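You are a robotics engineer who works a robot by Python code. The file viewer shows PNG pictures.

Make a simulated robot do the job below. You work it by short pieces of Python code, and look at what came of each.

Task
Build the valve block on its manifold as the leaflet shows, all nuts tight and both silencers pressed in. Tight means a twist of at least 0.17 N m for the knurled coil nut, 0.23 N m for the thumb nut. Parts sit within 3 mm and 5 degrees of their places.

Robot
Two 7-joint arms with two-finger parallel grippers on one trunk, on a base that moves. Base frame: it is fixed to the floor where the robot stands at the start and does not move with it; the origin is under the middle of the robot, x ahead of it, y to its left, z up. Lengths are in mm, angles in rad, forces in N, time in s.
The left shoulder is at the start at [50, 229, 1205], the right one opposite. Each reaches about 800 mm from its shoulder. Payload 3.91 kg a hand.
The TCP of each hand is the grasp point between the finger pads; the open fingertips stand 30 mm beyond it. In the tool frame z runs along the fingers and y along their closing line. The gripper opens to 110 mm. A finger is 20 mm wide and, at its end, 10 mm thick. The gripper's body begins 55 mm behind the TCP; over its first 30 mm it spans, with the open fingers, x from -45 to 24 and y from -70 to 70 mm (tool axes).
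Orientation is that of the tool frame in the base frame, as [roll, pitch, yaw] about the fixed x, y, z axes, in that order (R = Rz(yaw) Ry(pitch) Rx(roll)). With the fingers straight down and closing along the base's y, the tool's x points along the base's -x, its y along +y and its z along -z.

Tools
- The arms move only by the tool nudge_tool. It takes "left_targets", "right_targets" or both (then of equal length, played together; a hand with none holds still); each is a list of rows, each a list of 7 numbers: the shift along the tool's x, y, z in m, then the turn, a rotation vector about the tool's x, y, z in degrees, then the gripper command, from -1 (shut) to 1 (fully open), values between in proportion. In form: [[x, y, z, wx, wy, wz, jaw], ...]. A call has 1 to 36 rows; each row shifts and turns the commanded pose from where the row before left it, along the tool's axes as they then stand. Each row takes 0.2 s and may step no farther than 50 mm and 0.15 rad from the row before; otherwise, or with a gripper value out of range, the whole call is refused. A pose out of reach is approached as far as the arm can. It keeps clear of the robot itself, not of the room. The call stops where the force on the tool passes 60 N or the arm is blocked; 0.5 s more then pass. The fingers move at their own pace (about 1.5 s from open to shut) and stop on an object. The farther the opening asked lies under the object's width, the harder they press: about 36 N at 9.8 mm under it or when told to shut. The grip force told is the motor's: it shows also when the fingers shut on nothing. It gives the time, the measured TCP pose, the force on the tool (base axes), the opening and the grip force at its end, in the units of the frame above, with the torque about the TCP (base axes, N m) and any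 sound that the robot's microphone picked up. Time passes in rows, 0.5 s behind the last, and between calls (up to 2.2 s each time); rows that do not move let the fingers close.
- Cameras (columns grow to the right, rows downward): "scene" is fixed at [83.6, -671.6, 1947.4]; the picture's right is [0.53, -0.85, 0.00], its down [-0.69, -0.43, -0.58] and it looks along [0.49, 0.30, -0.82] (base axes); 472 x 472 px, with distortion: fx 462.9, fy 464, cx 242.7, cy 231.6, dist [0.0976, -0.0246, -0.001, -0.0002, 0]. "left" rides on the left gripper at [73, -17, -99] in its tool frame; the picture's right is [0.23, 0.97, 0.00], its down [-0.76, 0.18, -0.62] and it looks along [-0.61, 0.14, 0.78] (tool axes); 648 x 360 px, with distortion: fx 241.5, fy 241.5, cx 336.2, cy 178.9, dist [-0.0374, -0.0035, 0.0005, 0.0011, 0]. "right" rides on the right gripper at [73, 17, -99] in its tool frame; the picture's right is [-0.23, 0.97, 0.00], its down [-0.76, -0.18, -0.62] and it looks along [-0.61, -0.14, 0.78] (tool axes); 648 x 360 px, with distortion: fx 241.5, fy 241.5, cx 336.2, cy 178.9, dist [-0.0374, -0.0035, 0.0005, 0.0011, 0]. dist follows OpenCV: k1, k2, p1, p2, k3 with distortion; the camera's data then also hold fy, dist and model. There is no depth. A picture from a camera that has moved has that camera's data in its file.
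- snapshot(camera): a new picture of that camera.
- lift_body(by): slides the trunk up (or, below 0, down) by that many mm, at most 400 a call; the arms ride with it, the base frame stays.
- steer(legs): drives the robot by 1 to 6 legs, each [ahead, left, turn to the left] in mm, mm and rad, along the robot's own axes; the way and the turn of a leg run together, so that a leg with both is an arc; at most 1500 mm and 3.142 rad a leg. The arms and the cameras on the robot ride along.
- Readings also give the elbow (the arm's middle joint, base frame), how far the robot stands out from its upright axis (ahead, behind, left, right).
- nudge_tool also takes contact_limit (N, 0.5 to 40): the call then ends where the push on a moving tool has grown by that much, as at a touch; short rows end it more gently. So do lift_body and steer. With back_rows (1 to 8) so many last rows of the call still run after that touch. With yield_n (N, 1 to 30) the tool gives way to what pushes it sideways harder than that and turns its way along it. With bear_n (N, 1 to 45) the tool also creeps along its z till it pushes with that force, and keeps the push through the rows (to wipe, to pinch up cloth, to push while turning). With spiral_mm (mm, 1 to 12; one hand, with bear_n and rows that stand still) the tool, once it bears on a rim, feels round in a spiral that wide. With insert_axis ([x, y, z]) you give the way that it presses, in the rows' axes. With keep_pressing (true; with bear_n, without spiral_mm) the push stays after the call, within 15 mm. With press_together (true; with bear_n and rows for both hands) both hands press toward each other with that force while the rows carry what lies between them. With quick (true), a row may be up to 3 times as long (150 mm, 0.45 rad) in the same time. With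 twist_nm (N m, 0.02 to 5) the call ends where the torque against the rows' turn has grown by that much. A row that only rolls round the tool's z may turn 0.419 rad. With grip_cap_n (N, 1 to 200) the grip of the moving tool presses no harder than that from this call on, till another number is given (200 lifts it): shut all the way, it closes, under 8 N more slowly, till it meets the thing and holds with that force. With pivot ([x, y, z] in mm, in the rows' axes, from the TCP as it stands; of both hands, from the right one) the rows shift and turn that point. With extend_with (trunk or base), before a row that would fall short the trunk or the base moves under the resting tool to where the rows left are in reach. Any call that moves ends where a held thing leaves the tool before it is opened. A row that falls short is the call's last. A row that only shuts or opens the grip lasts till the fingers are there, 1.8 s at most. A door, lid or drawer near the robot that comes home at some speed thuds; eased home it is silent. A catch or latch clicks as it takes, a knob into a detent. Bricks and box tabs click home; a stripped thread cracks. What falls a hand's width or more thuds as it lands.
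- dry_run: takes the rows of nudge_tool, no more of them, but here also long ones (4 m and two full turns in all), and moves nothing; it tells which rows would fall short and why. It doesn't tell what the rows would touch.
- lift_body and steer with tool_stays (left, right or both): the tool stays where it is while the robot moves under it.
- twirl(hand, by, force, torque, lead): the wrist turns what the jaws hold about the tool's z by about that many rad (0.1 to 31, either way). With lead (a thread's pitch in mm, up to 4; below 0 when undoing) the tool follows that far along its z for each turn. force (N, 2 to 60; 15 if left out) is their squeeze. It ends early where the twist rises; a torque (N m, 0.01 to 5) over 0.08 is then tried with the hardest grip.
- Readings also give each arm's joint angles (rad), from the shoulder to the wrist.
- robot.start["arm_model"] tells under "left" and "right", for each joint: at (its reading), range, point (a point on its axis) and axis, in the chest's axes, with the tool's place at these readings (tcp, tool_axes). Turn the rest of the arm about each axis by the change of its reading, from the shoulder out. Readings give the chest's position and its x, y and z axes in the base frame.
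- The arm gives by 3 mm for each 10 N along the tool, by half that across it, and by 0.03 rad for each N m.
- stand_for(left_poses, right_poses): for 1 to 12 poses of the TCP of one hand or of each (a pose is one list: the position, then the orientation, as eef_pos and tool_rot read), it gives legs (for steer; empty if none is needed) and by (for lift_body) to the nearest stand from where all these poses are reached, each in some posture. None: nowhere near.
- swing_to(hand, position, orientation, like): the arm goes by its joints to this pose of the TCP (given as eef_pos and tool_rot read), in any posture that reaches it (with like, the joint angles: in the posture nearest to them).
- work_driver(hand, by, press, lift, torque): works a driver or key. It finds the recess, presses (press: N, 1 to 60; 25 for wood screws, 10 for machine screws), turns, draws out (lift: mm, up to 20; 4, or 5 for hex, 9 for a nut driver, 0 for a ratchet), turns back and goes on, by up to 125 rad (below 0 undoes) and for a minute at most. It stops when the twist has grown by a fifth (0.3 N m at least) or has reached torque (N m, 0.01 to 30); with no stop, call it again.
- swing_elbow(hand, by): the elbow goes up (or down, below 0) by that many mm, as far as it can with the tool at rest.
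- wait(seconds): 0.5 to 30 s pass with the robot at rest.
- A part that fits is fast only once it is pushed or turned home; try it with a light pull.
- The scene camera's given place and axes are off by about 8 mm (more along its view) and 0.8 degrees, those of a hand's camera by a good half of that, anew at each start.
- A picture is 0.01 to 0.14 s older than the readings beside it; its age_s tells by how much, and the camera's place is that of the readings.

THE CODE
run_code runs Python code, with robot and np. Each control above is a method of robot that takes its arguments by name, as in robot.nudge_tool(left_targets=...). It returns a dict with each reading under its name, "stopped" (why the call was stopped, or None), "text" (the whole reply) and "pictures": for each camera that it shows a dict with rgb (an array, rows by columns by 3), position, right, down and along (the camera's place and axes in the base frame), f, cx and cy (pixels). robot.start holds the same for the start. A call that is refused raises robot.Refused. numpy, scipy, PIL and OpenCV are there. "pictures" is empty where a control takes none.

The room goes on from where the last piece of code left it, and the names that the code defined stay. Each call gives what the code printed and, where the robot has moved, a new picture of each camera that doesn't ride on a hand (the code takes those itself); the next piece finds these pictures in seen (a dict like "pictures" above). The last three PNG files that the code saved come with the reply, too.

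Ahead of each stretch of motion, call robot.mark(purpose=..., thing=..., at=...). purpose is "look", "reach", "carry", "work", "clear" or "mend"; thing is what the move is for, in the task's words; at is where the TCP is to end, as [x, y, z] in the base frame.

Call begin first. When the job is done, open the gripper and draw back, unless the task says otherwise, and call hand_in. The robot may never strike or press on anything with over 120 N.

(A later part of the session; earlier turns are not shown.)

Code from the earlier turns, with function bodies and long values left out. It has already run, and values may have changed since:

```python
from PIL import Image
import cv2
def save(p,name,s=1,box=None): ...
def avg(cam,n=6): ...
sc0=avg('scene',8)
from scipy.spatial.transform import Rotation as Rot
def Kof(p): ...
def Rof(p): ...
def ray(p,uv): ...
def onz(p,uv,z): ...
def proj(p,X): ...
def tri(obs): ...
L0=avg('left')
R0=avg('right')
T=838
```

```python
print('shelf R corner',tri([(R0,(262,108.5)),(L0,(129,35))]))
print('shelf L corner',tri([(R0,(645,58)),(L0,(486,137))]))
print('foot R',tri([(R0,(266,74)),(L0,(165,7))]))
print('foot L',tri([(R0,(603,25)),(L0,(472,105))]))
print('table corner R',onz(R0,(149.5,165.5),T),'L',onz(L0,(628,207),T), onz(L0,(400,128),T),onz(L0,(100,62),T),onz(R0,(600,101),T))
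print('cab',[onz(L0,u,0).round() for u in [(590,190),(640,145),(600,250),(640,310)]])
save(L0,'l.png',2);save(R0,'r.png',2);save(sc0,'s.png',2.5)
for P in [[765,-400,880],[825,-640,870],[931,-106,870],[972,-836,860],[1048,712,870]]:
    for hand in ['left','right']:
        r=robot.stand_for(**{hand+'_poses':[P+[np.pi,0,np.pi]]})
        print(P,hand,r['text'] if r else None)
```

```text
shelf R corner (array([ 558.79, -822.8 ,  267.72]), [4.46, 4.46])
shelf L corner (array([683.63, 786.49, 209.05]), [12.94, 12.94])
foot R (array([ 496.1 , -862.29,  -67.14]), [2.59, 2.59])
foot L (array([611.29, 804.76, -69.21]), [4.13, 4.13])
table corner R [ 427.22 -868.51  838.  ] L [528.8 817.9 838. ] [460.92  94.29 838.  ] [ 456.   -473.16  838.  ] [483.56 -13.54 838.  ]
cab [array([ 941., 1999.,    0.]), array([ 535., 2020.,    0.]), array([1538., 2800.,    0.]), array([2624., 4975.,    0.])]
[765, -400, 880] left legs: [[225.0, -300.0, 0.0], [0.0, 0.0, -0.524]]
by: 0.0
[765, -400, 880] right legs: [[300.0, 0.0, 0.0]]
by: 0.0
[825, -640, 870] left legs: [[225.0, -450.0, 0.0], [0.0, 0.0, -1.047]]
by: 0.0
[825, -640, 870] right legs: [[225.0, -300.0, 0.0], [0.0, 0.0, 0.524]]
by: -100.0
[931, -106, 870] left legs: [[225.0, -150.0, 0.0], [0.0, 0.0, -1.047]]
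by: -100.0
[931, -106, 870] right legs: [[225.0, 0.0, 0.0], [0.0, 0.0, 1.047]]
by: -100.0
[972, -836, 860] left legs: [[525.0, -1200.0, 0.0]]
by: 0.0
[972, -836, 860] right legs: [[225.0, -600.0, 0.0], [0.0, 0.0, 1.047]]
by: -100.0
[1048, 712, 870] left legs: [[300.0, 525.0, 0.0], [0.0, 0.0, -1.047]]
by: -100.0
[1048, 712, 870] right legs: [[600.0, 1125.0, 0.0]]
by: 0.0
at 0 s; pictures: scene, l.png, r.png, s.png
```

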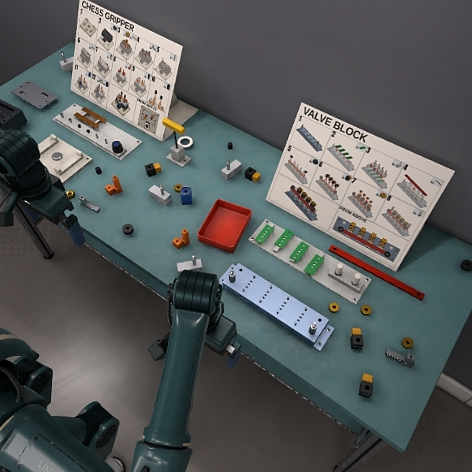

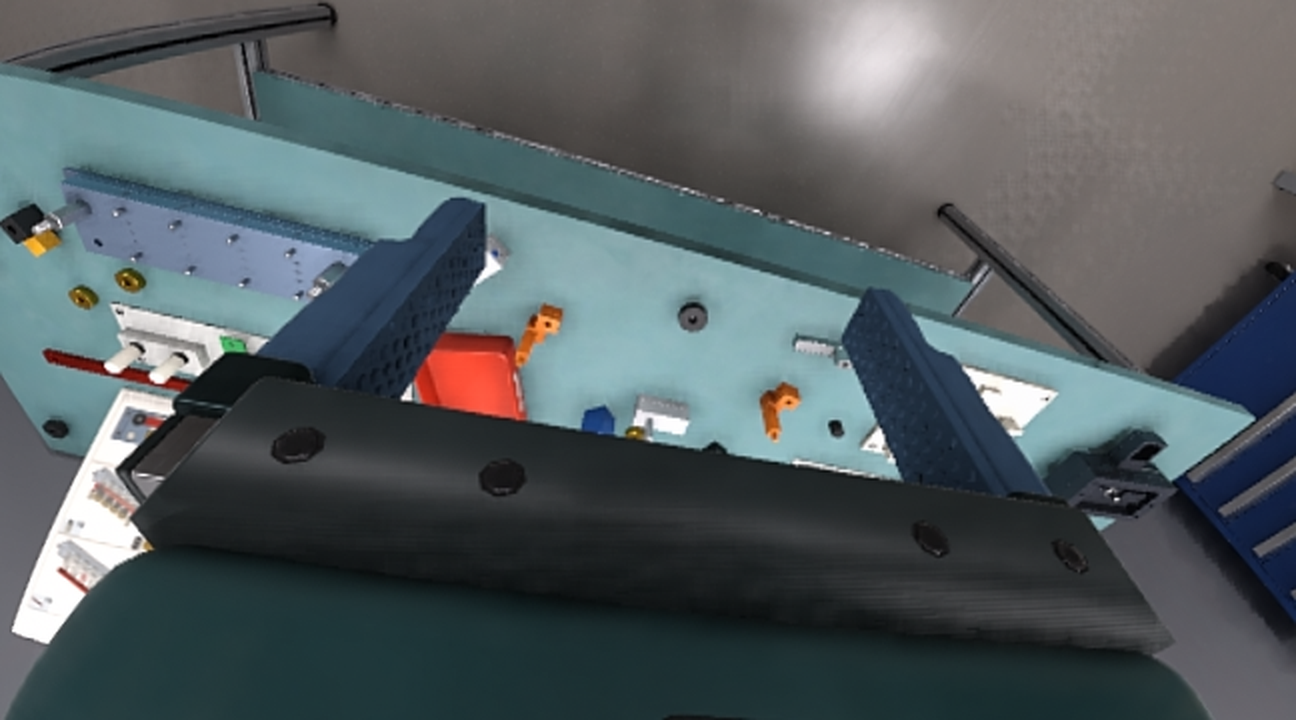

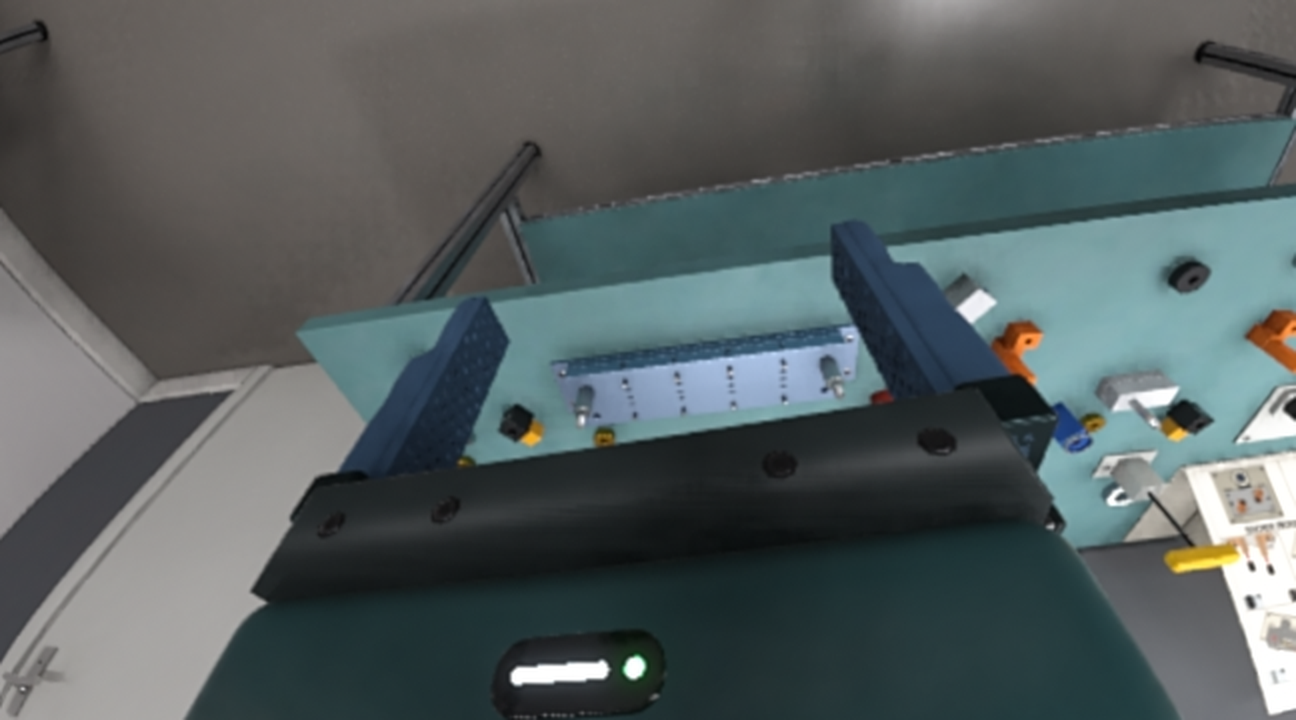

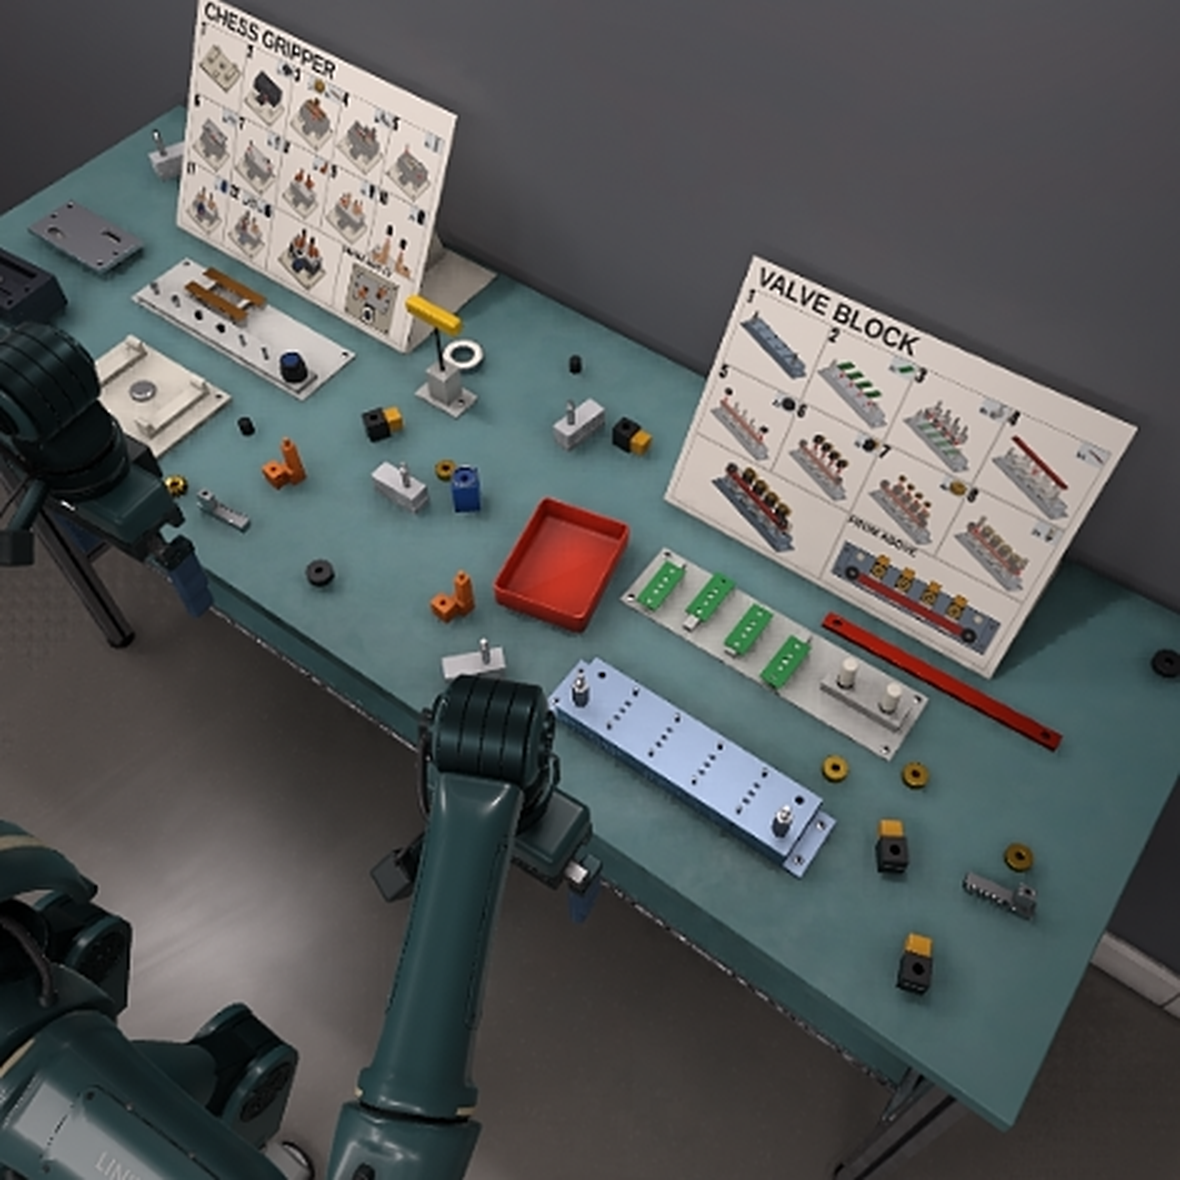

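```python
AM=robot.start['arm_model']
def fk(hand,q,full=False):
    m=AM[hand]; R=np.eye(3); t=np.zeros(3); pts=[];axs=[]
    for i in range(7):
        a=np.array(m['axis'][i]);a=a/np.linalg.norm(a);p=np.array(m['point'][i])
        pts.append(R@p+t);axs.append(R@a)
        Ri=Rot.from_rotvec(a*(q[i]-m['at'][i])).as_matrix()
        t=t+R@(p-Ri@p);R=R@Ri
    P=R@np.array(m['tcp'])+t; O=R@np.array(m['tool_axes']).T
    return (P,O,np.array(pts),np.array(axs)) if full else (P,O)
def Rz(a): return Rot.from_euler('z',a).as_matrix()
def ik(hand,P,O,stand,q0,it=60):
    # stand: x,y,yaw,chestz
    Rb=Rz(stand[2]);Pl=Rb.T@(np.array(P,float)-[stand[0],stand[1],stand[3]]);Ol=Rb.T@O
    rg=np.array(AM[hand]['range']);q=np.array(q0,float);mid=rg.mean(1);hw=(rg[:,1]-rg[:,0])/2
    for k in range(it):
        p,o,pts,axs=fk(hand,q,True)
        e=np.r_[(Pl-p)/300,Rot.from_matrix(Ol@o.T).as_rotvec()]
        J=np.r_[np.cross(axs,p-pts).T/300,axs.T]
        Ji=J.T@np.linalg.inv(J@J.T+1e-3*np.eye(6))
        dq=Ji@e+(np.eye(7)-np.linalg.pinv(J)@J)@(-0.3*((q-mid)/hw)**5)*(k<it-15)
        dq*=min(1,0.3/(np.abs(dq).max()+1e-9))
        q=np.clip(q+dq,rg[:,0]+.02,rg[:,1]-.02)
    p,o,pts,axs=fk(hand,q,True)
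    return q,np.linalg.norm(Pl-p),np.linalg.norm(Rot.from_matrix(Ol@o.T).as_rotvec()),Rb@pts[3]+[stand[0],stand[1],stand[3]]
def ori(yaw=0,tilt=0):
    # yaw (deg): heading of the hand (0: camera toward the robot); tilt: fingers lean forward along that heading
    return Rz(np.radians(yaw))@Rot.from_euler('y',-np.radians(tilt)).as_matrix()@np.diag([-1.,1,-1])
print(ori(0,30))
for u in [(36,375),(100,425),(118,465)]:
    print([onz(sc0,u,z).round() for z in (100,300,600,900)])
st=(225,-300,0,1105)
for hand in ['left','right']:
  for n,P in [('m1',(595,-380,880)),('m4',(585,-530,880)),('g1',(764,-323,870)),('g4',(749,-491,870)),('bar',(825,-640,870)),('vA',(566,-199,870)),('vB',(728,25,870)),('vC',(931,-106,870))]:
    for y in (0,90,-90,170,-170):
        q,e,a,el=ik(hand,P,ori(y),st,AM[hand]['at'])
        print(hand,n,y,q,round(e),round(a,2),el.round())
```

```text
[[-0.87  0.    0.5 ]
 [ 0.    1.    0.  ]
 [-0.5   0.   -0.87]]
[array([180., 344., 100.]), array([170., 234., 300.]), array([154.,  69., 600.]), array([138., -96., 900.])]
[array([170.,   5., 100.]), array([160., -69., 300.]), array([ 146., -178.,  600.]), array([ 132., -288.,  900.])]
[array([ 105., -140.,  100.]), array([ 102., -198.,  300.]), array([  99., -284.,  600.]), array([  96., -370.,  900.])]
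left m1 0 [ 1.65  0.02 -1.76  1.64 -1.5   1.38 -1.54] 0 0.0 [ 585.  -85. 1126.]
left m1 90 [ 1.66  0.02 -1.77  1.64 -1.5   1.37  0.03] 0 0.0 [ 584.  -85. 1128.]
left m1 -90 [ 1.6   0.03 -1.71  1.64 -1.55  1.43 -2.98] 0 0.12 [ 585.  -82. 1112.]
left m1 170 [ 1.66  0.02 -1.77  1.64 -1.49  1.36  1.43] 0 0.0 [ 584.  -86. 1130.]
left m1 -170 [ 1.58  0.03 -1.69  1.64 -1.57  1.45 -2.98] 0 1.52 [ 585.  -82. 1107.]
left m4 0 [ 1.53 -0.38 -1.65  1.02 -1.57  1.5  -1.65] 53 0.1 [ 555. -205. 1091.]
left m4 90 [ 1.53 -0.38 -1.65  1.02 -1.57  1.5  -0.08] 53 0.1 [ 555. -205. 1091.]
left m4 -90 [ 1.52 -0.38 -1.64  1.02 -1.58  1.5  -2.98] 53 0.33 [ 555. -205. 1089.]
left m4 170 [ 1.53 -0.38 -1.65  1.02 -1.57  1.5   1.32] 53 0.1 [ 555. -205. 1092.]
left m4 -170 [ 1.53 -0.38 -1.65  1.02 -1.57  1.49 -2.98] 51 1.72 [ 555. -205. 1092.]
left g1 0 [ 1.55  0.02 -1.7   1.02 -1.52  1.45 -2.15] 0 0.0 [ 585.  -84. 1096.]
left g1 90 [ 1.56  0.02 -1.71  1.02 -1.51  1.44 -0.58] 0 0.0 [ 585.  -84. 1098.]
left g1 -90 [ 1.53  0.03 -1.66  1.02 -1.56  1.47 -2.98] 0 0.73 [ 585.  -83. 1089.]
left g1 170 [ 1.56  0.02 -1.72  1.02 -1.5   1.44  0.82] 0 0.0 [ 585.  -84. 1098.]
left g1 -170 [ 1.52  0.03 -1.65  1.03 -1.57  1.47 -2.98] 1 2.13 [ 585.  -82. 1089.]
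left g4 0 [ 1.48 -0.38 -1.56  0.05 -1.64  1.5  -2.5 ] 199 0.21 [ 554. -205. 1079.]
left g4 90 [ 1.48 -0.38 -1.57  0.05 -1.62  1.5  -0.93] 199 0.21 [ 554. -205. 1078.]
left g4 -90 [ 1.48 -0.38 -1.62  0.22 -1.59  1.48 -2.98] 150 1.12 [ 554. -205. 1079.]
left g4 170 [ 1.47 -0.38 -1.59  0.05 -1.61  1.5   0.47] 200 0.21 [ 554. -205. 1077.]
left g4 -170 [ 1.48 -0.38 -1.63  0.26 -1.57  1.47 -2.98] 136 2.48 [ 554. -205. 1080.]
left bar 0 [ 1.51 -0.32 -1.75  0.42 -1.49  1.35 -2.04] 259 0.37 [ 562. -188. 1085.]
left bar 90 [ 1.53 -0.28 -1.82  0.4  -1.36  1.37 -0.48] 282 0.42 [ 567. -177. 1089.]
left bar -90 [ 1.48 -0.38 -1.68  0.08 -1.49  1.44 -2.98] 313 1.27 [ 554. -205. 1078.]
left bar 170 [ 1.5  -0.38 -1.88  0.05 -1.23  1.44  0.74] 314 0.49 [ 555. -204. 1080.]
left bar -170 [ 1.48 -0.26 -1.6   0.38 -1.52  1.45 -2.96] 291 2.52 [ 568. -170. 1078.]
left vA 0 [ 1.61  0.63 -1.77  2.17 -1.65  1.4  -1.6 ] 0 0.0 [ 537.   96. 1111.]
left vA 90 [ 1.61  0.63 -1.78  2.17 -1.65  1.4  -0.03] 0 0.0 [ 537.   96. 1112.]
left vA -90 [ 1.71  0.61 -1.88  2.17 -1.6   1.32 -2.98] 0 0.19 [ 538.   91. 1136.]
left vA 170 [ 1.62  0.63 -1.78  2.17 -1.64  1.4   1.37] 0 0.0 [ 537.   95. 1114.]
left vA -170 [ 1.74  0.6  -1.92  2.17 -1.59  1.29 -2.98] 1 1.58 [ 539.   88. 1144.]
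left vB 0 [ 1.53  0.96 -1.65  1.54 -1.59  1.46 -2.56] 0 0.0 [ 468.  172. 1095.]
left vB 90 [ 1.52  0.96 -1.65  1.54 -1.59  1.46 -0.99] 0 0.0 [ 468.  172. 1095.]
left vB -90 [ 1.56  0.96 -1.69  1.54 -1.58  1.44 -2.98] 0 1.15 [ 469.  172. 1100.]
left vB 170 [ 1.53  0.96 -1.65  1.54 -1.59  1.45  0.41] 0 0.0 [ 468.  172. 1095.]
left vB -170 [ 1.55  0.96 -1.69  1.55 -1.58  1.44 -2.98] 1 2.54 [ 468.  172. 1099.]
left vC 0 [ 1.51  0.12 -1.66  0.35 -1.49  1.46 -2.84] 48 0.07 [ 584.  -53. 1085.]
left vC 90 [ 1.52  0.12 -1.72  0.35 -1.42  1.45 -1.34] 47 0.03 [ 585.  -53. 1087.]
left vC -90 [ 1.5   0.01 -1.6   0.18 -1.53  1.48 -2.98] 48 1.57 [ 584.  -87. 1082.]
left vC 170 [ 1.5  -0.03 -1.79  0.05 -1.34  1.47 -0.09] 45 0.03 [ 583.  -99. 1080.]
left vC -170 [ 1.5   0.01 -1.59  0.14 -1.56  1.52 -2.98] 50 3.0 [ 584.  -86. 1083.]
right m1 0 [ 1.64  0.55 -1.76  2.03 -1.59  1.41 -1.66] 0 0.0 [ 550. -673. 1119.]
right m1 90 [ 1.66  0.54 -1.79  2.04 -1.58  1.38 -2.98] 0 0.24 [ 550. -672. 1126.]
right m1 -90 [ 1.63  0.55 -1.75  2.04 -1.59  1.41 -0.09] 0 0.0 [ 550. -673. 1118.]
right m1 170 [ 1.64  0.54 -1.77  2.04 -1.59  1.4  -2.98] 1 1.64 [ 550. -673. 1121.]
right m1 -170 [ 1.62  0.55 -1.74  2.04 -1.6   1.42  1.31] 0 0.0 [ 550. -674. 1115.]
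right m4 0 [ 1.5   1.08 -1.61  2.2  -1.66  1.5  -2.01] 0 0.0 [ 439. -792. 1092.]
right m4 90 [ 1.63  1.07 -1.77  2.2  -1.63  1.44 -2.98] 0 0.59 [ 442. -791. 1111.]
right m4 -90 [ 1.47  1.08 -1.58  2.2  -1.67  1.52 -0.44] 0 0.0 [ 439. -792. 1088.]
right m4 170 [ 1.46  1.08 -1.57  2.2  -1.67  1.52 -2.98] 1 1.99 [ 439. -792. 1087.]
right m4 -170 [ 1.45  1.08 -1.56  2.2  -1.67  1.53  0.95] 0 0.0 [ 439. -792. 1085.]
right g1 0 [ 1.56  0.17 -1.71  1.16 -1.53  1.44 -2.15] 0 0.0 [ 584. -561. 1099.]
right g1 90 [ 1.53  0.17 -1.66  1.16 -1.57  1.46 -2.98] 0 0.74 [ 584. -562. 1092.]
right g1 -90 [ 1.56  0.17 -1.71  1.16 -1.53  1.44 -0.58] 0 0.0 [ 584. -561. 1098.]
right g1 170 [ 1.53  0.17 -1.65  1.16 -1.57  1.47 -2.98] 1 2.13 [ 583. -562. 1090.]
right g1 -170 [ 1.55  0.17 -1.7   1.16 -1.54  1.45  0.82] 0 0.0 [ 584. -561. 1097.]
right g4 0 [ 1.56  0.64 -1.69  1.48 -1.57  1.44 -2.3 ] 0 0.0 [ 535. -699. 1099.]
right g4 90 [ 1.55  0.64 -1.69  1.48 -1.57  1.44 -2.98] 0 0.89 [ 535. -699. 1098.]
right g4 -90 [ 1.55  0.64 -1.68  1.48 -1.58  1.45 -0.73] 0 0.0 [ 535. -699. 1097.]
right g4 170 [ 1.53  0.64 -1.66  1.48 -1.59  1.46 -2.98] 1 2.29 [ 535. -699. 1093.]
right g4 -170 [ 1.54  0.64 -1.66  1.48 -1.59  1.46  0.66] 0 0.0 [ 535. -699. 1095.]
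right bar 0 [ 1.51  0.66 -1.63  0.93 -1.55  1.47 -2.86] 0 0.0 [ 532. -702. 1089.]
right bar 90 [ 1.49  0.66 -1.58  0.94 -1.59  1.49 -2.98] 1 1.45 [ 531. -703. 1085.]
right bar -90 [ 1.5   0.66 -1.61  0.93 -1.57  1.48 -1.29] 0 0.0 [ 532. -702. 1087.]
right bar 170 [ 1.48  0.65 -1.55  0.91 -1.6   1.52 -2.98] 1 2.86 [ 533. -700. 1082.]
right bar -170 [ 1.5   0.66 -1.59  0.93 -1.58  1.49  0.1 ] 0 0.0 [ 532. -702. 1085.]
right vA 0 [ 1.62 -0.05 -1.76  1.66 -1.53  1.38 -1.44] 0 0.0 [ 583. -494. 1117.]
right vA 90 [ 1.61 -0.05 -1.74  1.66 -1.55  1.39 -2.98] 0 0.03 [ 584. -495. 1112.]
right vA -90 [ 1.62 -0.05 -1.76  1.66 -1.54  1.38  0.13] 0 0.0 [ 583. -494. 1117.]
right vA 170 [ 1.59 -0.04 -1.73  1.66 -1.57  1.41 -2.98] 0 1.43 [ 584. -496. 1107.]
right vA -170 [ 1.62 -0.05 -1.75  1.66 -1.54  1.38  1.52] 0 0.0 [ 583. -494. 1115.]
right vB 0 [ 1.46 -0.38 -1.47  0.05 -1.78  1.5  -2.17] 341 0.53 [ 554. -395. 1077.]
right vB 90 [ 1.47 -0.38 -1.57  0.37 -1.69  1.5  -2.98] 245 0.97 [ 554. -395. 1075.]
right vB -90 [ 1.44 -0.38 -1.43  0.35 -1.84  1.54 -0.45] 252 0.39 [ 553. -395. 1071.]
right vB 170 [ 1.46 -0.38 -1.56  0.09 -1.64  1.42 -2.98] 319 2.65 [ 554. -395. 1075.]
right vB -170 [ 1.43 -0.38 -1.38  0.35 -1.89  1.55  0.94] 253 0.39 [ 553. -395. 1069.]
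right vC 0 [ 1.46 -0.38 -1.29  0.05 -2.03  1.45 -2.5 ] 216 0.24 [ 554. -396. 1080.]
right vC 90 [ 1.46 -0.38 -1.4   0.05 -1.84  1.4  -2.98] 200 1.29 [ 554. -395. 1078.]
right vC -90 [ 1.41 -0.25 -1.23  0.35 -2.14  1.53 -0.81] 216 0.24 [ 567. -433. 1063.]
right vC 170 [ 1.45 -0.24 -1.4   0.35 -1.7   1.45 -2.94] 183 2.59 [ 569. -435. 1074.]
right vC -170 [ 1.45 -0.38 -1.17  0.11 -2.12  1.39  0.49] 188 0.22 [ 555. -396. 1078.]
at 0 s; pictures: none, as the robot has not moved
```

```python
st=(240,-300,-0.45,1205)
for hand,l in [('left',[('m1',(595,-380,890)),('m4',(585,-530,890)),('postL',(584,-328,920)),('g1',(764,-323,880)),('g4',(749,-491,880)),('s1',(761,-554,900)),('s2',(757,-605,900)),('vA',(566,-199,875)),('vB',(728,25,875)),('vC',(931,-106,875)),('coil1',(790,110,875)),('coil2',(942,-166,875)),('tn1',(577,28,870))]),
  ('right',[('m1',(595,-380,890)),('m4',(585,-530,890)),('s1',(761,-554,900)),('s2',(757,-605,900)),('c3',(606,-676,875)),('c4',(514,-738,875)),('n2',(667,-589,870)),('n3',(703,-662,870)),('n4',(676,-781,870)),('bar',(825,-640,870))])]:
  for n,P in l:
        q,e,a,el=ik(hand,P,ori(0 if hand=='left' else -60),st,AM[hand]['at'])
        print(hand,n,q,round(e),round(a,2),el.round())
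S=dict(robot.start); LOG=[]
def upd(r):
    global S
    for k,v in r.items():
        if k!='pictures': S[k]=v
    return r
def pose(h): return np.array(S[h+'_eef_pos'],float),Rot.from_euler('xyz',S[h+'_tool_rot']).as_matrix()
JAW={'left':1.,'right':1.}
def jw(w): return float(np.clip(w/55-1,-1,1))
def yawof(O): return np.degrees(np.arctan2(-O[0,1],O[1,1]))
def show(r,h):
    P,O=pose(h)
    print('t %.1f'%S['time'],h,'P',P,'yaw %.2f'%yawof(O),'zax',np.degrees(O[:2,2]),'w',S[h+'_width'],'g',S[h+'_grip_force'],'F',S[h+'_ft_force'],'M',S[h+'_wrist_torque'],'q',np.array(S[h+'_joint angles']),'chestz',S['chest position'][2],'| stop:',r.get('stopped'))
    ex=[l for l in r['text'].split('\n') if not any(l.startswith(k) for k in ('time','left_','right_','trunk travel','robot x','stands out','chest'))]
    if ex: print('   ',' / '.join(ex))
PICS={}
def shot(h,name,n=4):
    p=avg(h,n); p['P'],p['O']=pose(h) if h!='scene' else (None,None); p['hand']=h; p['w']=S.get(h+'_width'); PICS[name]=p; return p
def drive_to(x,y,th,**k):
    x0,y0,t0=S['robot x, y, heading']; d=Rz(-t0)[:2,:2]@[x-x0,y-y0]; a=th-t0
    V=np.eye(2) if abs(a)<1e-4 else np.array([[np.sin(a),np.cos(a)-1],[1-np.cos(a),np.sin(a)]])/a
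    u=np.linalg.solve(V,d); r=upd(robot.steer(legs=[[float(u[0]),float(u[1]),float(a)]],**k)); print(r['text']); return r
```

```text
left m1 [ 1.38  0.54 -1.79  2.01 -1.86  1.36 -1.17] 0 0.0 [ 690. -103. 1149.]
left m4 [ 1.41  0.07 -1.78  1.48 -1.72  1.34 -1.24] 0 0.0 [ 661. -248. 1151.]
left postL [ 1.43  0.72 -1.77  2.22 -1.84  1.4  -1.15] 0 0.0 [ 686.  -50. 1165.]
left g1 [ 1.34  0.74 -1.68  1.6  -1.75  1.32 -1.79] 0 0.0 [ 682.  -44. 1148.]
left g4 [ 1.38  0.2  -1.71  1.1  -1.67  1.33 -1.76] 0 0.0 [ 674. -209. 1143.]
left s1 [ 1.39 -0.07 -1.66  0.67 -1.63  1.38 -1.93] 0 0.0 [ 638. -286. 1147.]
left s2 [ 1.36 -0.38 -1.61  0.05 -1.63  1.38 -2.19] 38 0.05 [ 573. -355. 1146.]
left vA [ 0.97  1.2  -1.58  2.45 -2.16  1.39 -1.39] 0 0.0 [ 604.   92. 1131.]
left vB [ 0.85  1.68 -1.38  1.86 -1.66  1.04 -2.48] 0 0.0 [ 512.  168. 1218.]
left vC [ 1.28  0.9  -1.54  0.92 -1.6   1.3  -2.67] 0 0.0 [ 664.    6. 1145.]
left coil1 [ 0.93  1.61 -1.42  1.44 -1.48  1.09 -2.88] 0 0.0 [ 527.  160. 1202.]
left coil2 [ 1.31  0.74 -1.56  0.8  -1.59  1.31 -2.63] 0 0.0 [ 680.  -41. 1142.]
left tn1 [ 0.43  2.   -1.41  2.32 -1.98  0.64 -2.12] 0 0.0 [ 472.  165. 1306.]
right m1 [ 1.4   0.   -1.8   1.6  -1.75  1.35 -0.91] 0 0.0 [ 468. -644. 1148.]
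right m4 [ 1.39  0.43 -1.76  1.76 -1.79  1.35 -1.17] 0 0.0 [ 394. -751. 1150.]
right s1 [ 1.38 -0.06 -1.64  0.69 -1.64  1.39 -1.78] 0 0.0 [ 474. -626. 1146.]
right s2 [ 1.39  0.03 -1.63  0.68 -1.64  1.39 -1.87] 0 0.0 [ 465. -650. 1147.]
right c3 [ 1.32  0.64 -1.65  1.53 -1.77  1.33 -1.62] 0 0.0 [ 338. -790. 1139.]
right c4 [ 1.19  0.98 -1.53  1.78 -1.84  1.35 -1.72] 0 0.0 [ 236. -827. 1136.]
right n2 [ 1.35  0.33 -1.7   1.32 -1.73  1.33 -1.52] 0 0.0 [ 412. -729. 1136.]
right n3 [ 1.34  0.3  -1.65  1.   -1.68  1.33 -1.82] 0 0.0 [ 418. -722. 1134.]
right n4 [ 1.32  0.45 -1.6   0.86 -1.66  1.33 -2.12] 0 0.0 [ 386. -754. 1134.]
right bar [ 1.29 -0.08 -1.37  0.4  -1.9   1.36 -2.07] 53 0.04 [ 471. -617. 1123.]
at 0 s; pictures: none, as the robot has not moved
```

```python
for n,p,h in [('L0',L0,'left'),('R0',R0,'right')]:
    p['P'],p['O']=pose(h);p['hand']=h;p['w']=110;PICS[n]=p
robot.mark(purpose='reach',thing='gaskets on their rack',at=[520,-510,1185])
r=drive_to(235,-310,-0.45)
save(shot('left','L1'),'l.png',2);save(shot('right','R1'),'r.png',2)
```

```text
time: 2.9
left_eef_pos: [518.7, -513.8, 1186.5]
left_tool_rot: [-3.141, 0.001, 2.693]
left_ft_force: [-1.2, 0.5, 0.1]
left_wrist_torque: [-0.02, 0.0, -0.01]
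left_width: 110.2
left_grip_force: 0.0
left_joint angles: [2.051, 0.084, -1.527, 1.616, -1.089, 1.627, -1.583]
left_elbow: [630.3, -236.8, 1351.2]
right_eef_pos: [324.0, -845.1, 1135.8]
right_tool_rot: [-3.142, 0.0, 2.69]
right_ft_force: [0.5, 0.0, -0.3]
right_wrist_torque: [0.02, -0.02, 0.0]
right_width: 109.8
right_grip_force: 0.0
right_joint angles: [0.78, 1.693, -0.436, 1.998, -1.34, 1.847, -2.752]
right_elbow: [39.2, -807.0, 1238.6]
trunk travel left (down, up): [-425.0, 78.0]
robot x, y, heading: [234.4, -309.1, -0.451]
stands out: [400.0, 295.0, 295.0, 599.0]
chest position: [233.1, -305.5, 1205.9]
chest axes: [[0.9005, -0.4348, 0.0003], [0.4348, 0.9005, -0.0004], [-0.0001, 0.0005, 1.0]]
at 3 s; pictures: scene, l.png, r.png
```

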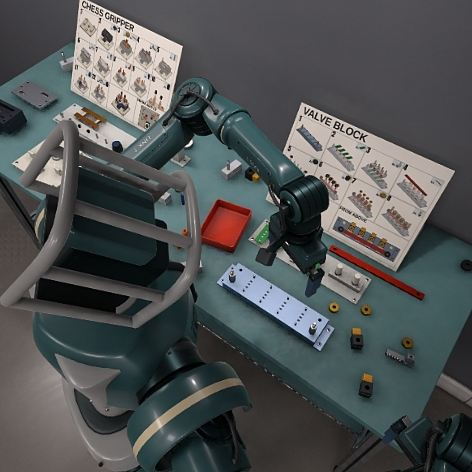

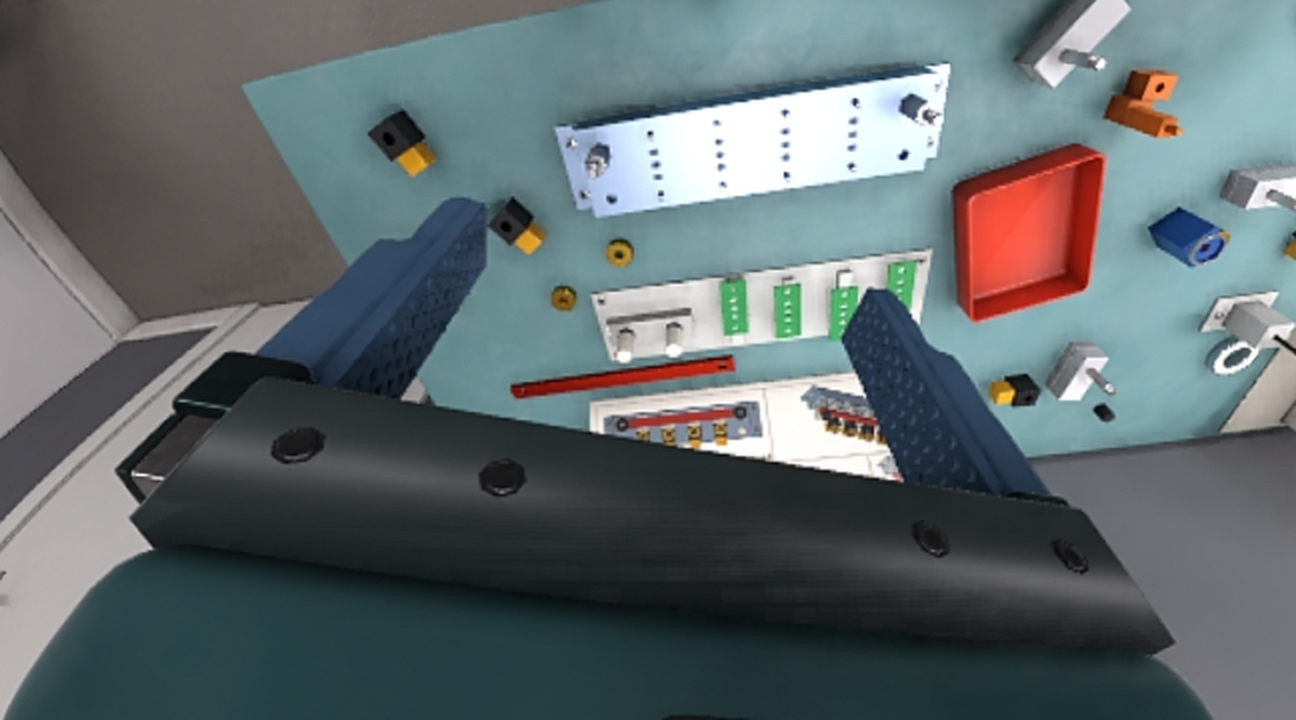

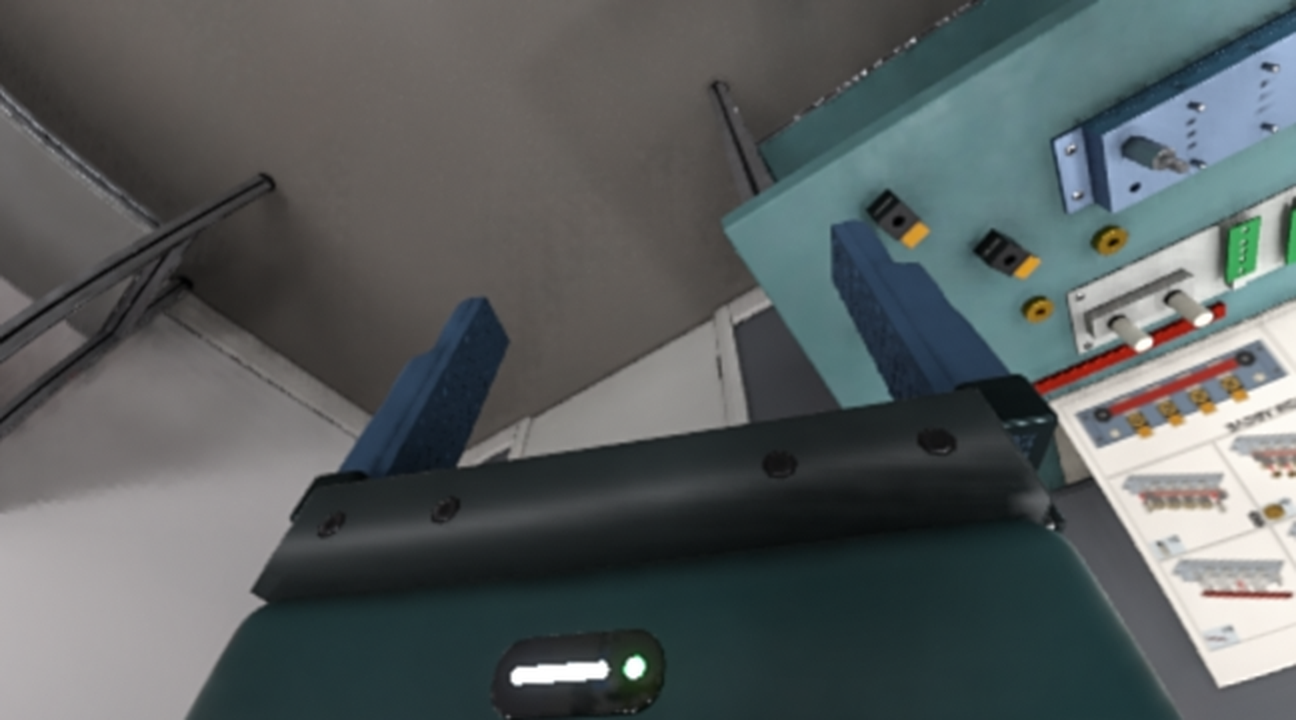

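```python
L1=PICS['L1'];R1=PICS['R1']
print('TR',tri([(sc0,(455,171)),(L0,(6,317)),(R1,(609.5,343))]))
print('BR',tri([(sc0,(396,271)),(L0,(60,195)),(L1,(294.5,201))]))
print('nut2',tri([(L0,(64.5,139.5)),(R0,(302,218.5)),(L1,(309.7,126.3)),(R1,(554.7,120.3))]))
print('hole R',tri([(L0,(49,121)),(R0,(298.5,207.5)),(L1,(305.8,99.5)),(R1,(567.5,93.7))]))
# nominal mounts
MOUNT={}
for h,p in [('left',L1),('right',R1)]:
    ts=[];Rs=[]
    for q in PICS.values():
        if q['hand']==h: ts.append(q['O'].T@(q['position']-q['P']));Rs.append(q['O'].T@Rof(q))
    print(h,ts,[Rot.from_matrix(x).as_rotvec()*57.3 for x in Rs])
    MOUNT[h]=(np.mean(ts,0),Rot.from_matrix(Rs).mean().as_matrix())
def vcam(h,P,O,M=None):
    t,Rm=(M or MOUNT)[h];b=PICS['L1' if h=='left' else 'R1'];Rc=O@Rm
    return dict(position=np.array(P)+O@t,right=Rc[:,0],down=Rc[:,1],along=Rc[:,2],f=b['f'],fy=b['fy'],cx=b['cx'],cy=b['cy'],dist=b['dist'])
BR=np.array([860,-690,840.]);BL=np.array([892,-260,840.]);TRr=np.array([950,-697,1135.]);TL=TRr+BL-BR
for P,y,t in [((720,-470,1080),0,40),((720,-470,1080),0,55),((700,-440,1100),-5,55),((740,-420,1060),-10,65),((740,-420,1060),-10,45)]:
    c=vcam('left',P,ori(y,t));print(P,y,t,c['position'].round(),proj(c,[BL,BR,TRr,TL]).round().tolist())
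```

```text
TR (array([ 992.93, -706.25, 1108.84]), [12.41, 7.85, 8.91])
BR (array([ 829.73, -687.7 ,  858.66]), [13.11, 8.65, 4.9])
nut2 (array([ 643.66, -603.89,  845.98]), [3.5, 3.36, 8.15, 3.32])
hole R (array([ 582.78, -589.85,  870.48]), [3.3, 2.18, 7.13, 3.48])
left [array([ 73.91, -16.41, -99.06]), array([ 72.88, -16.98, -98.76])] [array([-32.46, -25.9 ,  73.73]), array([-32.54, -25.76,  73.75])]
right [array([ 72.99,  17.1 , -99.85]), array([ 73.81,  17.25, -98.59])] [array([-27.2 , -34.55,  98.77]), array([-27.44, -34.56,  98.65])]
(720, -470, 1080) 0 40 [ 600. -487. 1109.] [[470.0, 73.0], [170.0, -24.0], [129.0, 219.0], [423.0, 260.0]]
(720, -470, 1080) 0 55 [ 597. -487. 1077.] [[505.0, 20.0], [154.0, -100.0], [146.0, 174.0], [425.0, 218.0]]
(700, -440, 1100) -5 55 [ 576. -446. 1097.] [[496.0, 5.0], [164.0, -86.0], [160.0, 159.0], [423.0, 206.0]]
(740, -420, 1060) -10 65 [ 618. -415. 1035.] [[552.0, -33.0], [126.0, -119.0], [156.0, 155.0], [434.0, 212.0]]
(740, -420, 1060) -10 45 [ 617. -415. 1078.] [[490.0, 42.0], [150.0, -20.0], [137.0, 217.0], [433.0, 265.0]]
at 3 s; pictures: none, as the robot has not moved
```

```python
from scipy.spatial.transform import Slerp
from scipy.interpolate import PchipInterpolator
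def plan(h,wps,v=42,wmax=0.135,start=None,ease=True):
    # wps: list of (P,O or None,width or None); smooth path through them
    P0,O0=start or pose(h); Ps=[P0];Os=[O0];Js=[JAW[h]]
    for w in wps:
        Ps.append(np.array(w[0],float));Os.append(Os[-1] if len(w)<2 or w[1] is None else w[1]);Js.append(Js[-1] if len(w)<3 or w[2] is None else jw(w[2]))
    rv=[Rot.from_matrix(Os[i].T@Os[i+1]).as_rotvec() for i in range(len(Os)-1)]
    cost=[max(np.linalg.norm(Ps[i+1]-Ps[i])/v,np.linalg.norm(rv[i])/wmax,1e-3) for i in range(len(rv))]
    s=np.r_[0,np.cumsum(cost)];f=PchipInterpolator(s,np.array(Ps));sl=Slerp(s,Rot.from_matrix(Os))
    u=np.linspace(0,s[-1],800);Pd=f(u);Rd=sl(u)
    c=np.maximum(np.linalg.norm(np.diff(Pd,axis=0),axis=1)/v,(Rd[:-1].inv()*Rd[1:]).magnitude()/wmax)+1e-9
    c=np.r_[0,np.cumsum(c)];tot=c[-1]
    n=max(1,int(np.ceil(tot+(1.1 if ease and tot>0.3 else 0))))
    wt=np.ones(n)
    if ease and n>=3: wt[0]=.5;wt[-1]=.4
    us=np.clip(np.interp(np.cumsum(wt)/wt.sum()*tot,c,u),0,s[-1])
    rows=[];Pp,Op=P0,O0
    for x in us:
        Pn=f(x);On=sl(x).as_matrix();k=min(np.searchsorted(s,x-1e-9),len(s)-1)
        rows.append([float(a) for a in np.r_[Op.T@(Pn-Pp)/1000,np.degrees(Rot.from_matrix(Op.T@On).as_rotvec()),Js[max(k,1)]]]);Pp,Op=Pn,On
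    return rows
def play(h,rows,dry=False,quiet=False,**k):
    if dry:
        r=robot.dry_run(**{h+'_targets':rows[:36]});print(len(rows),r['text']);return r
    for i in range(0,len(rows),36):
        r=upd(robot.nudge_tool(**{h+'_targets':rows[i:i+36]},**k))
        if r['stopped']: break
    JAW[h]=rows[-1][6]
    if not quiet: show(r,h)
    return r
def go(h,wps,dry=False,v=42,wmax=0.135,still=0,**k):
    rows=plan(h,wps,v,wmax); rows+=[[0]*6+[rows[-1][6]]]*still
    return play(h,rows,dry,**k)
def rel(h,d=(0,0,0),yaw=0,n=1,w=None,still=0,rv=None,**k):
    P,O=pose(h);j=JAW[h] if w is None else jw(w);rows=[]
    Rs=Rot.from_rotvec(np.radians(np.array(rv if rv is not None else [0,0,yaw],float))/n).as_matrix()
    for i in range(n):
        On=Rs@O;rows.append([float(a) for a in np.r_[O.T@np.array(d,float)/1000/n,np.degrees(Rot.from_matrix(O.T@On).as_rotvec()),j]]);O=On
    return play(h,rows+[[0]*6+[j]]*still,**k)
print([robot.snapshot(camera='left')['pictures']['left']['position'] for i in range(3)])
wp=[((745,-430,1055),ori(-12,50))]
go('left',wp,dry=True)
robot.mark(purpose='look',thing='leaflet',at=[745,-430,1055])
go('left',wp)
p=shot('left','L2',8)
Image.fromarray(p['rgb']).rotate(180).crop((130,100,550,360)).resize((1680,1040),Image.LANCZOS).save('l.png')
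```

```text
[array([ 445.6, -497.4, 1285.2]), array([ 445.6, -497.4, 1285.2]), array([ 445.6, -497.4, 1285.2])]
8 every row is in reach
t 4.9 left P [ 745.5 -429.6 1054. ] yaw -12.15 zax [42.62 -9.06] w 110.2 g 0.0 F [0.1, 0.3, -0.8] M [0.0, -0.01, 0.0] q [ 1.96  0.43 -2.09  2.01 -2.26  1.36 -1.15] chestz 1203.9 | stop: None
    left joints allow a turn about the tool's z of: [2.094, -4.887]
at 5 s; pictures: scene, l.png
```

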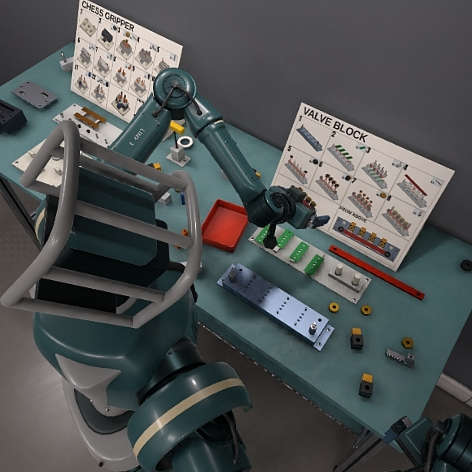

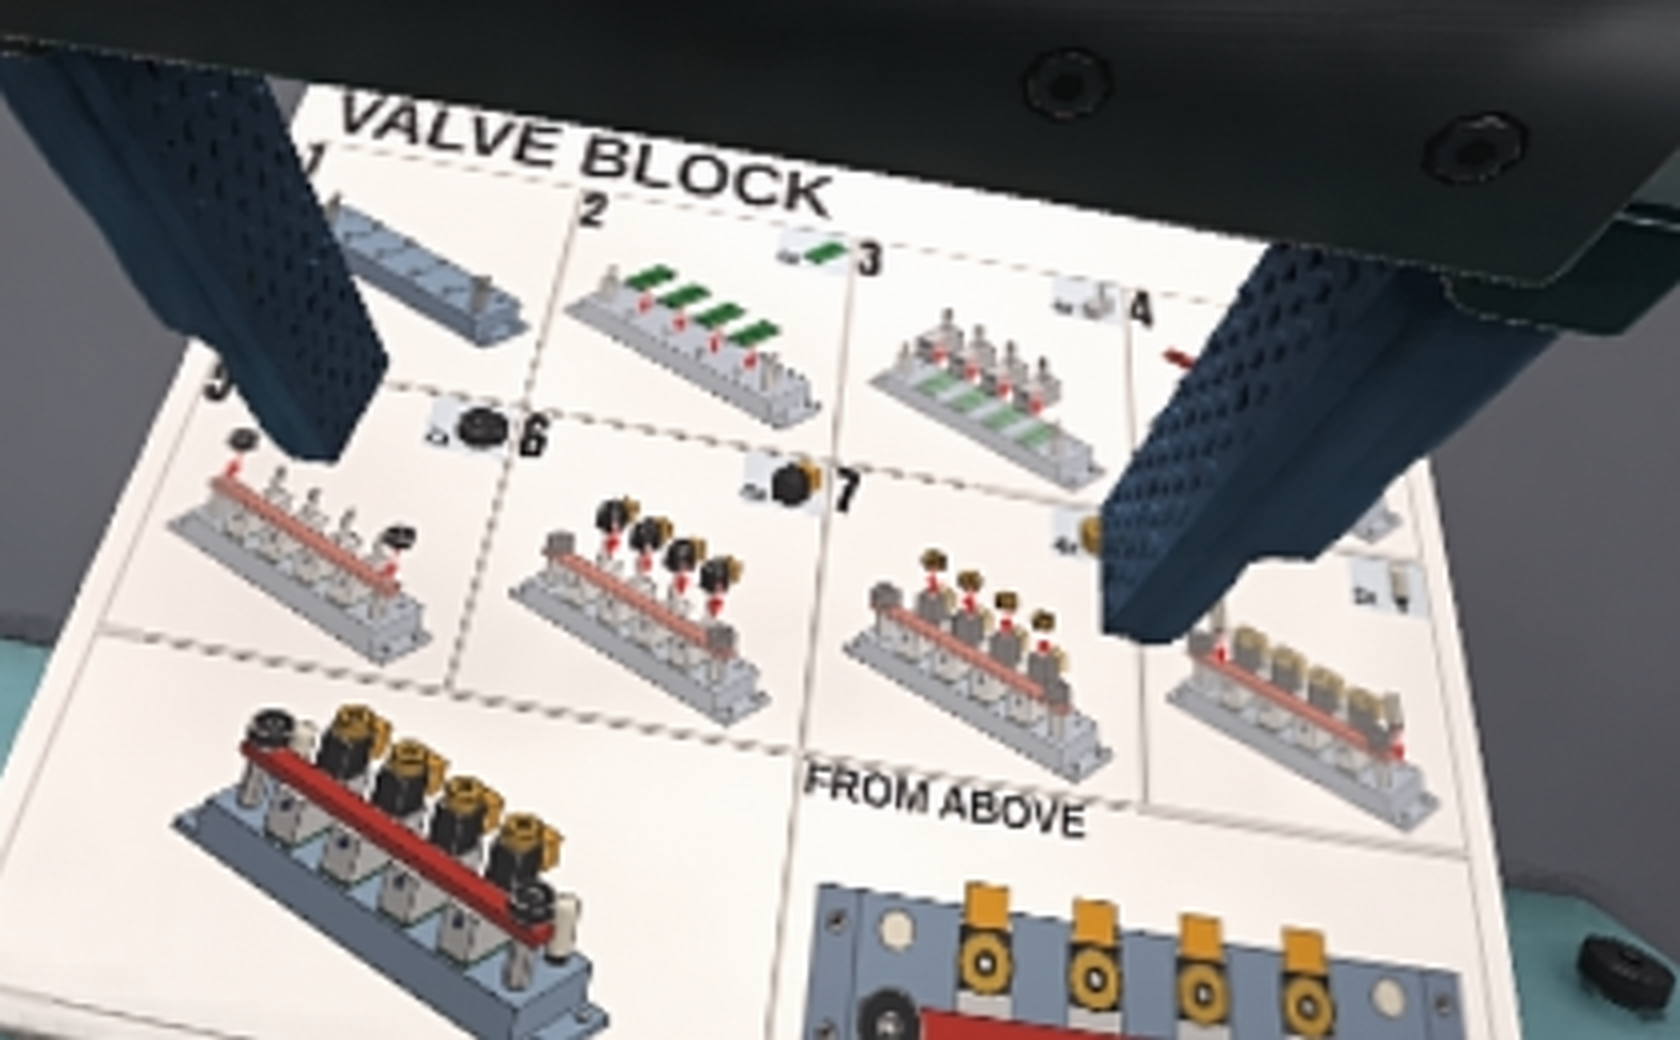

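```python
print([tri([(L1,a),(R1,b)]) for a,b in [((367.3,153.5),(621.5,125))]])
print([onz(L1,a,858) for a in [(450,143),(422,156),(394,155),(367.3,153.5)]])
print([onz(L1,a,872) for a in [(427.8,51.5),(425.8,83.5),(325,67),(330.5,97)]])
robot.mark(purpose='reach',thing='first gasket',at=[715,-385,965])
go('left',[((715,-385,965),ori(-4,0),60)])
p=shot('left','L3',6);save(p,'l.png',2.5)
```

```text
[(array([ 741.69, -494.92,  839.61]), [3.34, 3.34])]
[array([ 737.25, -324.83,  858.  ]), array([ 757.27, -381.2 ,  858.  ]), array([ 742.02, -439.01,  858.  ]), array([ 726.22, -493.34,  858.  ])]
[array([ 550.36, -374.72,  872.  ]), array([ 600.07, -377.93,  872.  ]), array([ 538.72, -536.75,  872.  ]), array([ 588.44, -539.41,  872.  ])]
t 7.0 left P [ 713.4 -386.2  963.2] yaw -3.99 zax [ 0.27 -0.28] w 60.5 g 0.2 F [-1.0, -0.1, 0.2] M [0.01, 0.01, 0.03] q [ 1.75  0.57 -1.98  1.72 -1.46  1.24 -1.67] chestz 1203.8 | stop: None
    left joints allow a turn about the tool's z of: [1.222, -4.887]
at 7 s; pictures: scene, l.png
```

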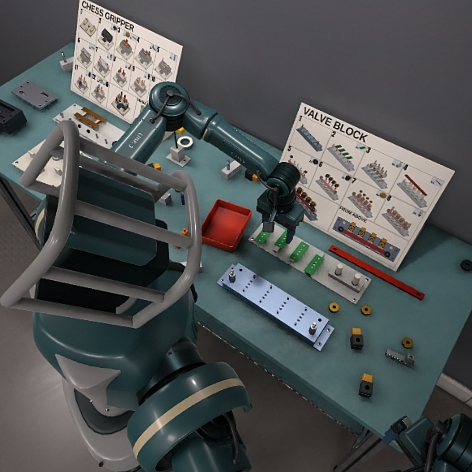

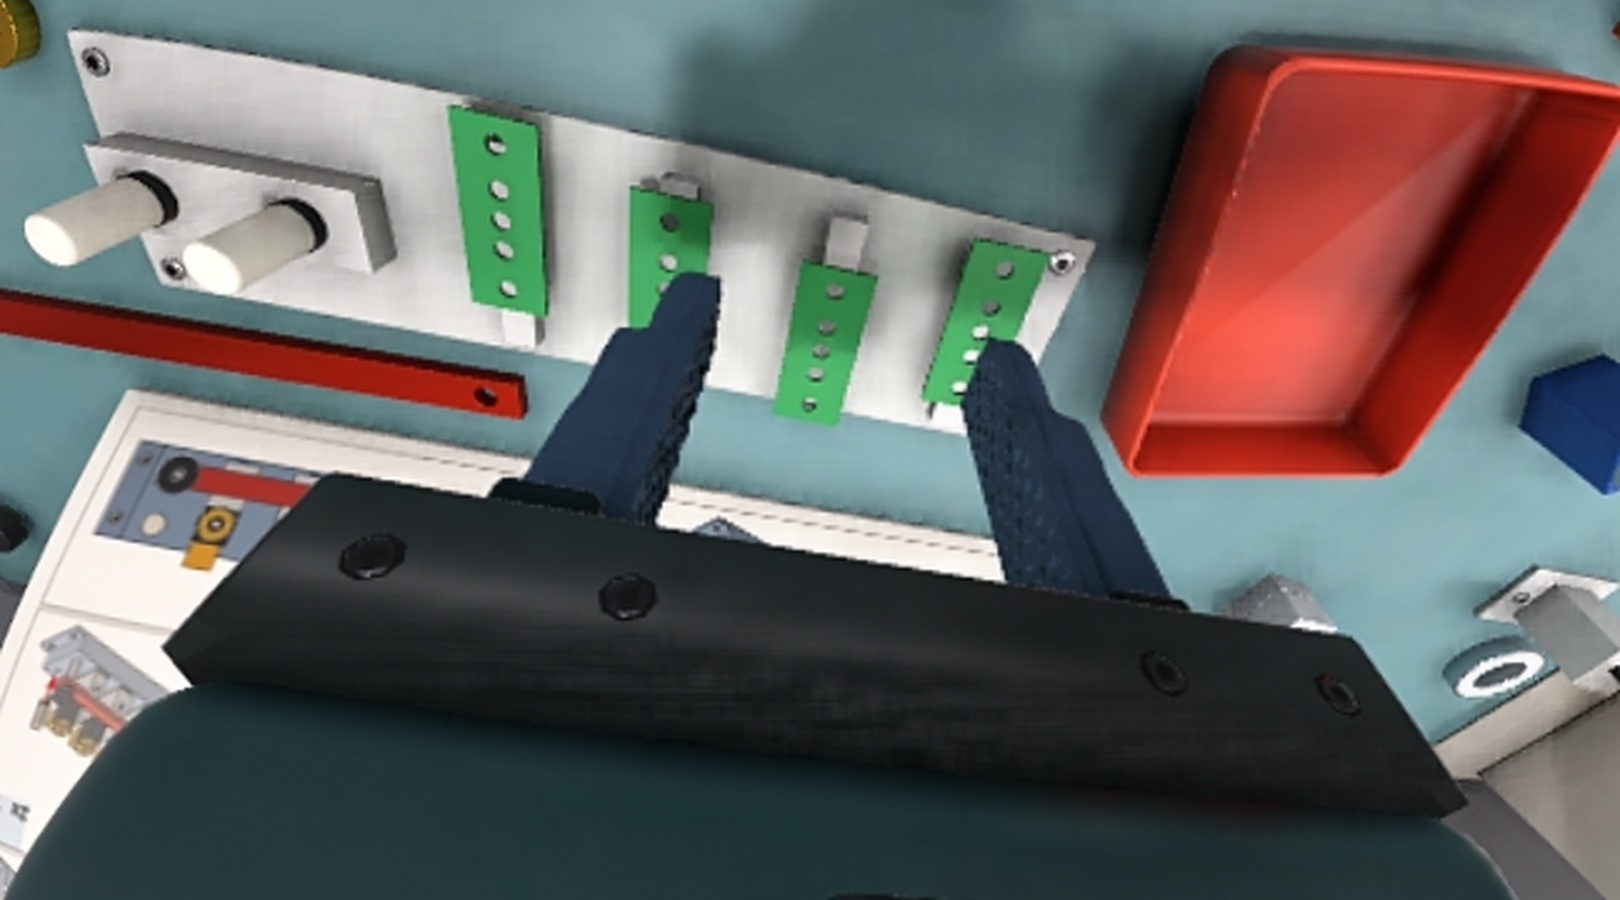

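```python
from PIL import ImageDraw
def zoom(p,box,s,name=None,marks=None,step=10,gam=1):
    a=np.asarray(p['rgb']).astype(np.uint8)
    if gam!=1: a=(255*(a/255.)**gam).astype(np.uint8)
    im=Image.fromarray(a).crop(box);im=im.resize((im.width*s,im.height*s),Image.BICUBIC);d=ImageDraw.Draw(im)
    for x in range(-(-box[0]//step)*step,box[2],step):
        X=(x-box[0]+.5)*s;d.line([X,0,X,8],fill=(255,0,255));d.text((X+2,8),str(x),fill=(255,0,255))
    for y in range(-(-box[1]//step)*step,box[3],step):
        Y=(y-box[1]+.5)*s;d.line([0,Y,8,Y],fill=(255,0,255));d.text((10,Y-5),str(y),fill=(255,0,255))
    for m in (marks if marks is not None else []):
        X=(m[0]-box[0]+.5)*s;Y=(m[1]-box[1]+.5)*s;d.line([X-5,Y,X+5,Y],fill=(255,0,0));d.line([X,Y-5,X,Y+5],fill=(255,0,0))
    if name: im.save(name)
    return im
def uz(box,s,X,Y): return (X/s-.5+box[0],Y/s-.5+box[1])
zoom(PICS['L1'],(240,20,490,210),6,'a.png',gam=1.8)
zoom(PICS['L3'],(15,5,265,195),6,'b.png')
zoom(PICS['L3'],(240,55,460,195),7,'c.png')
```

```text
at 7 s; pictures: a.png, b.png, c.png
```

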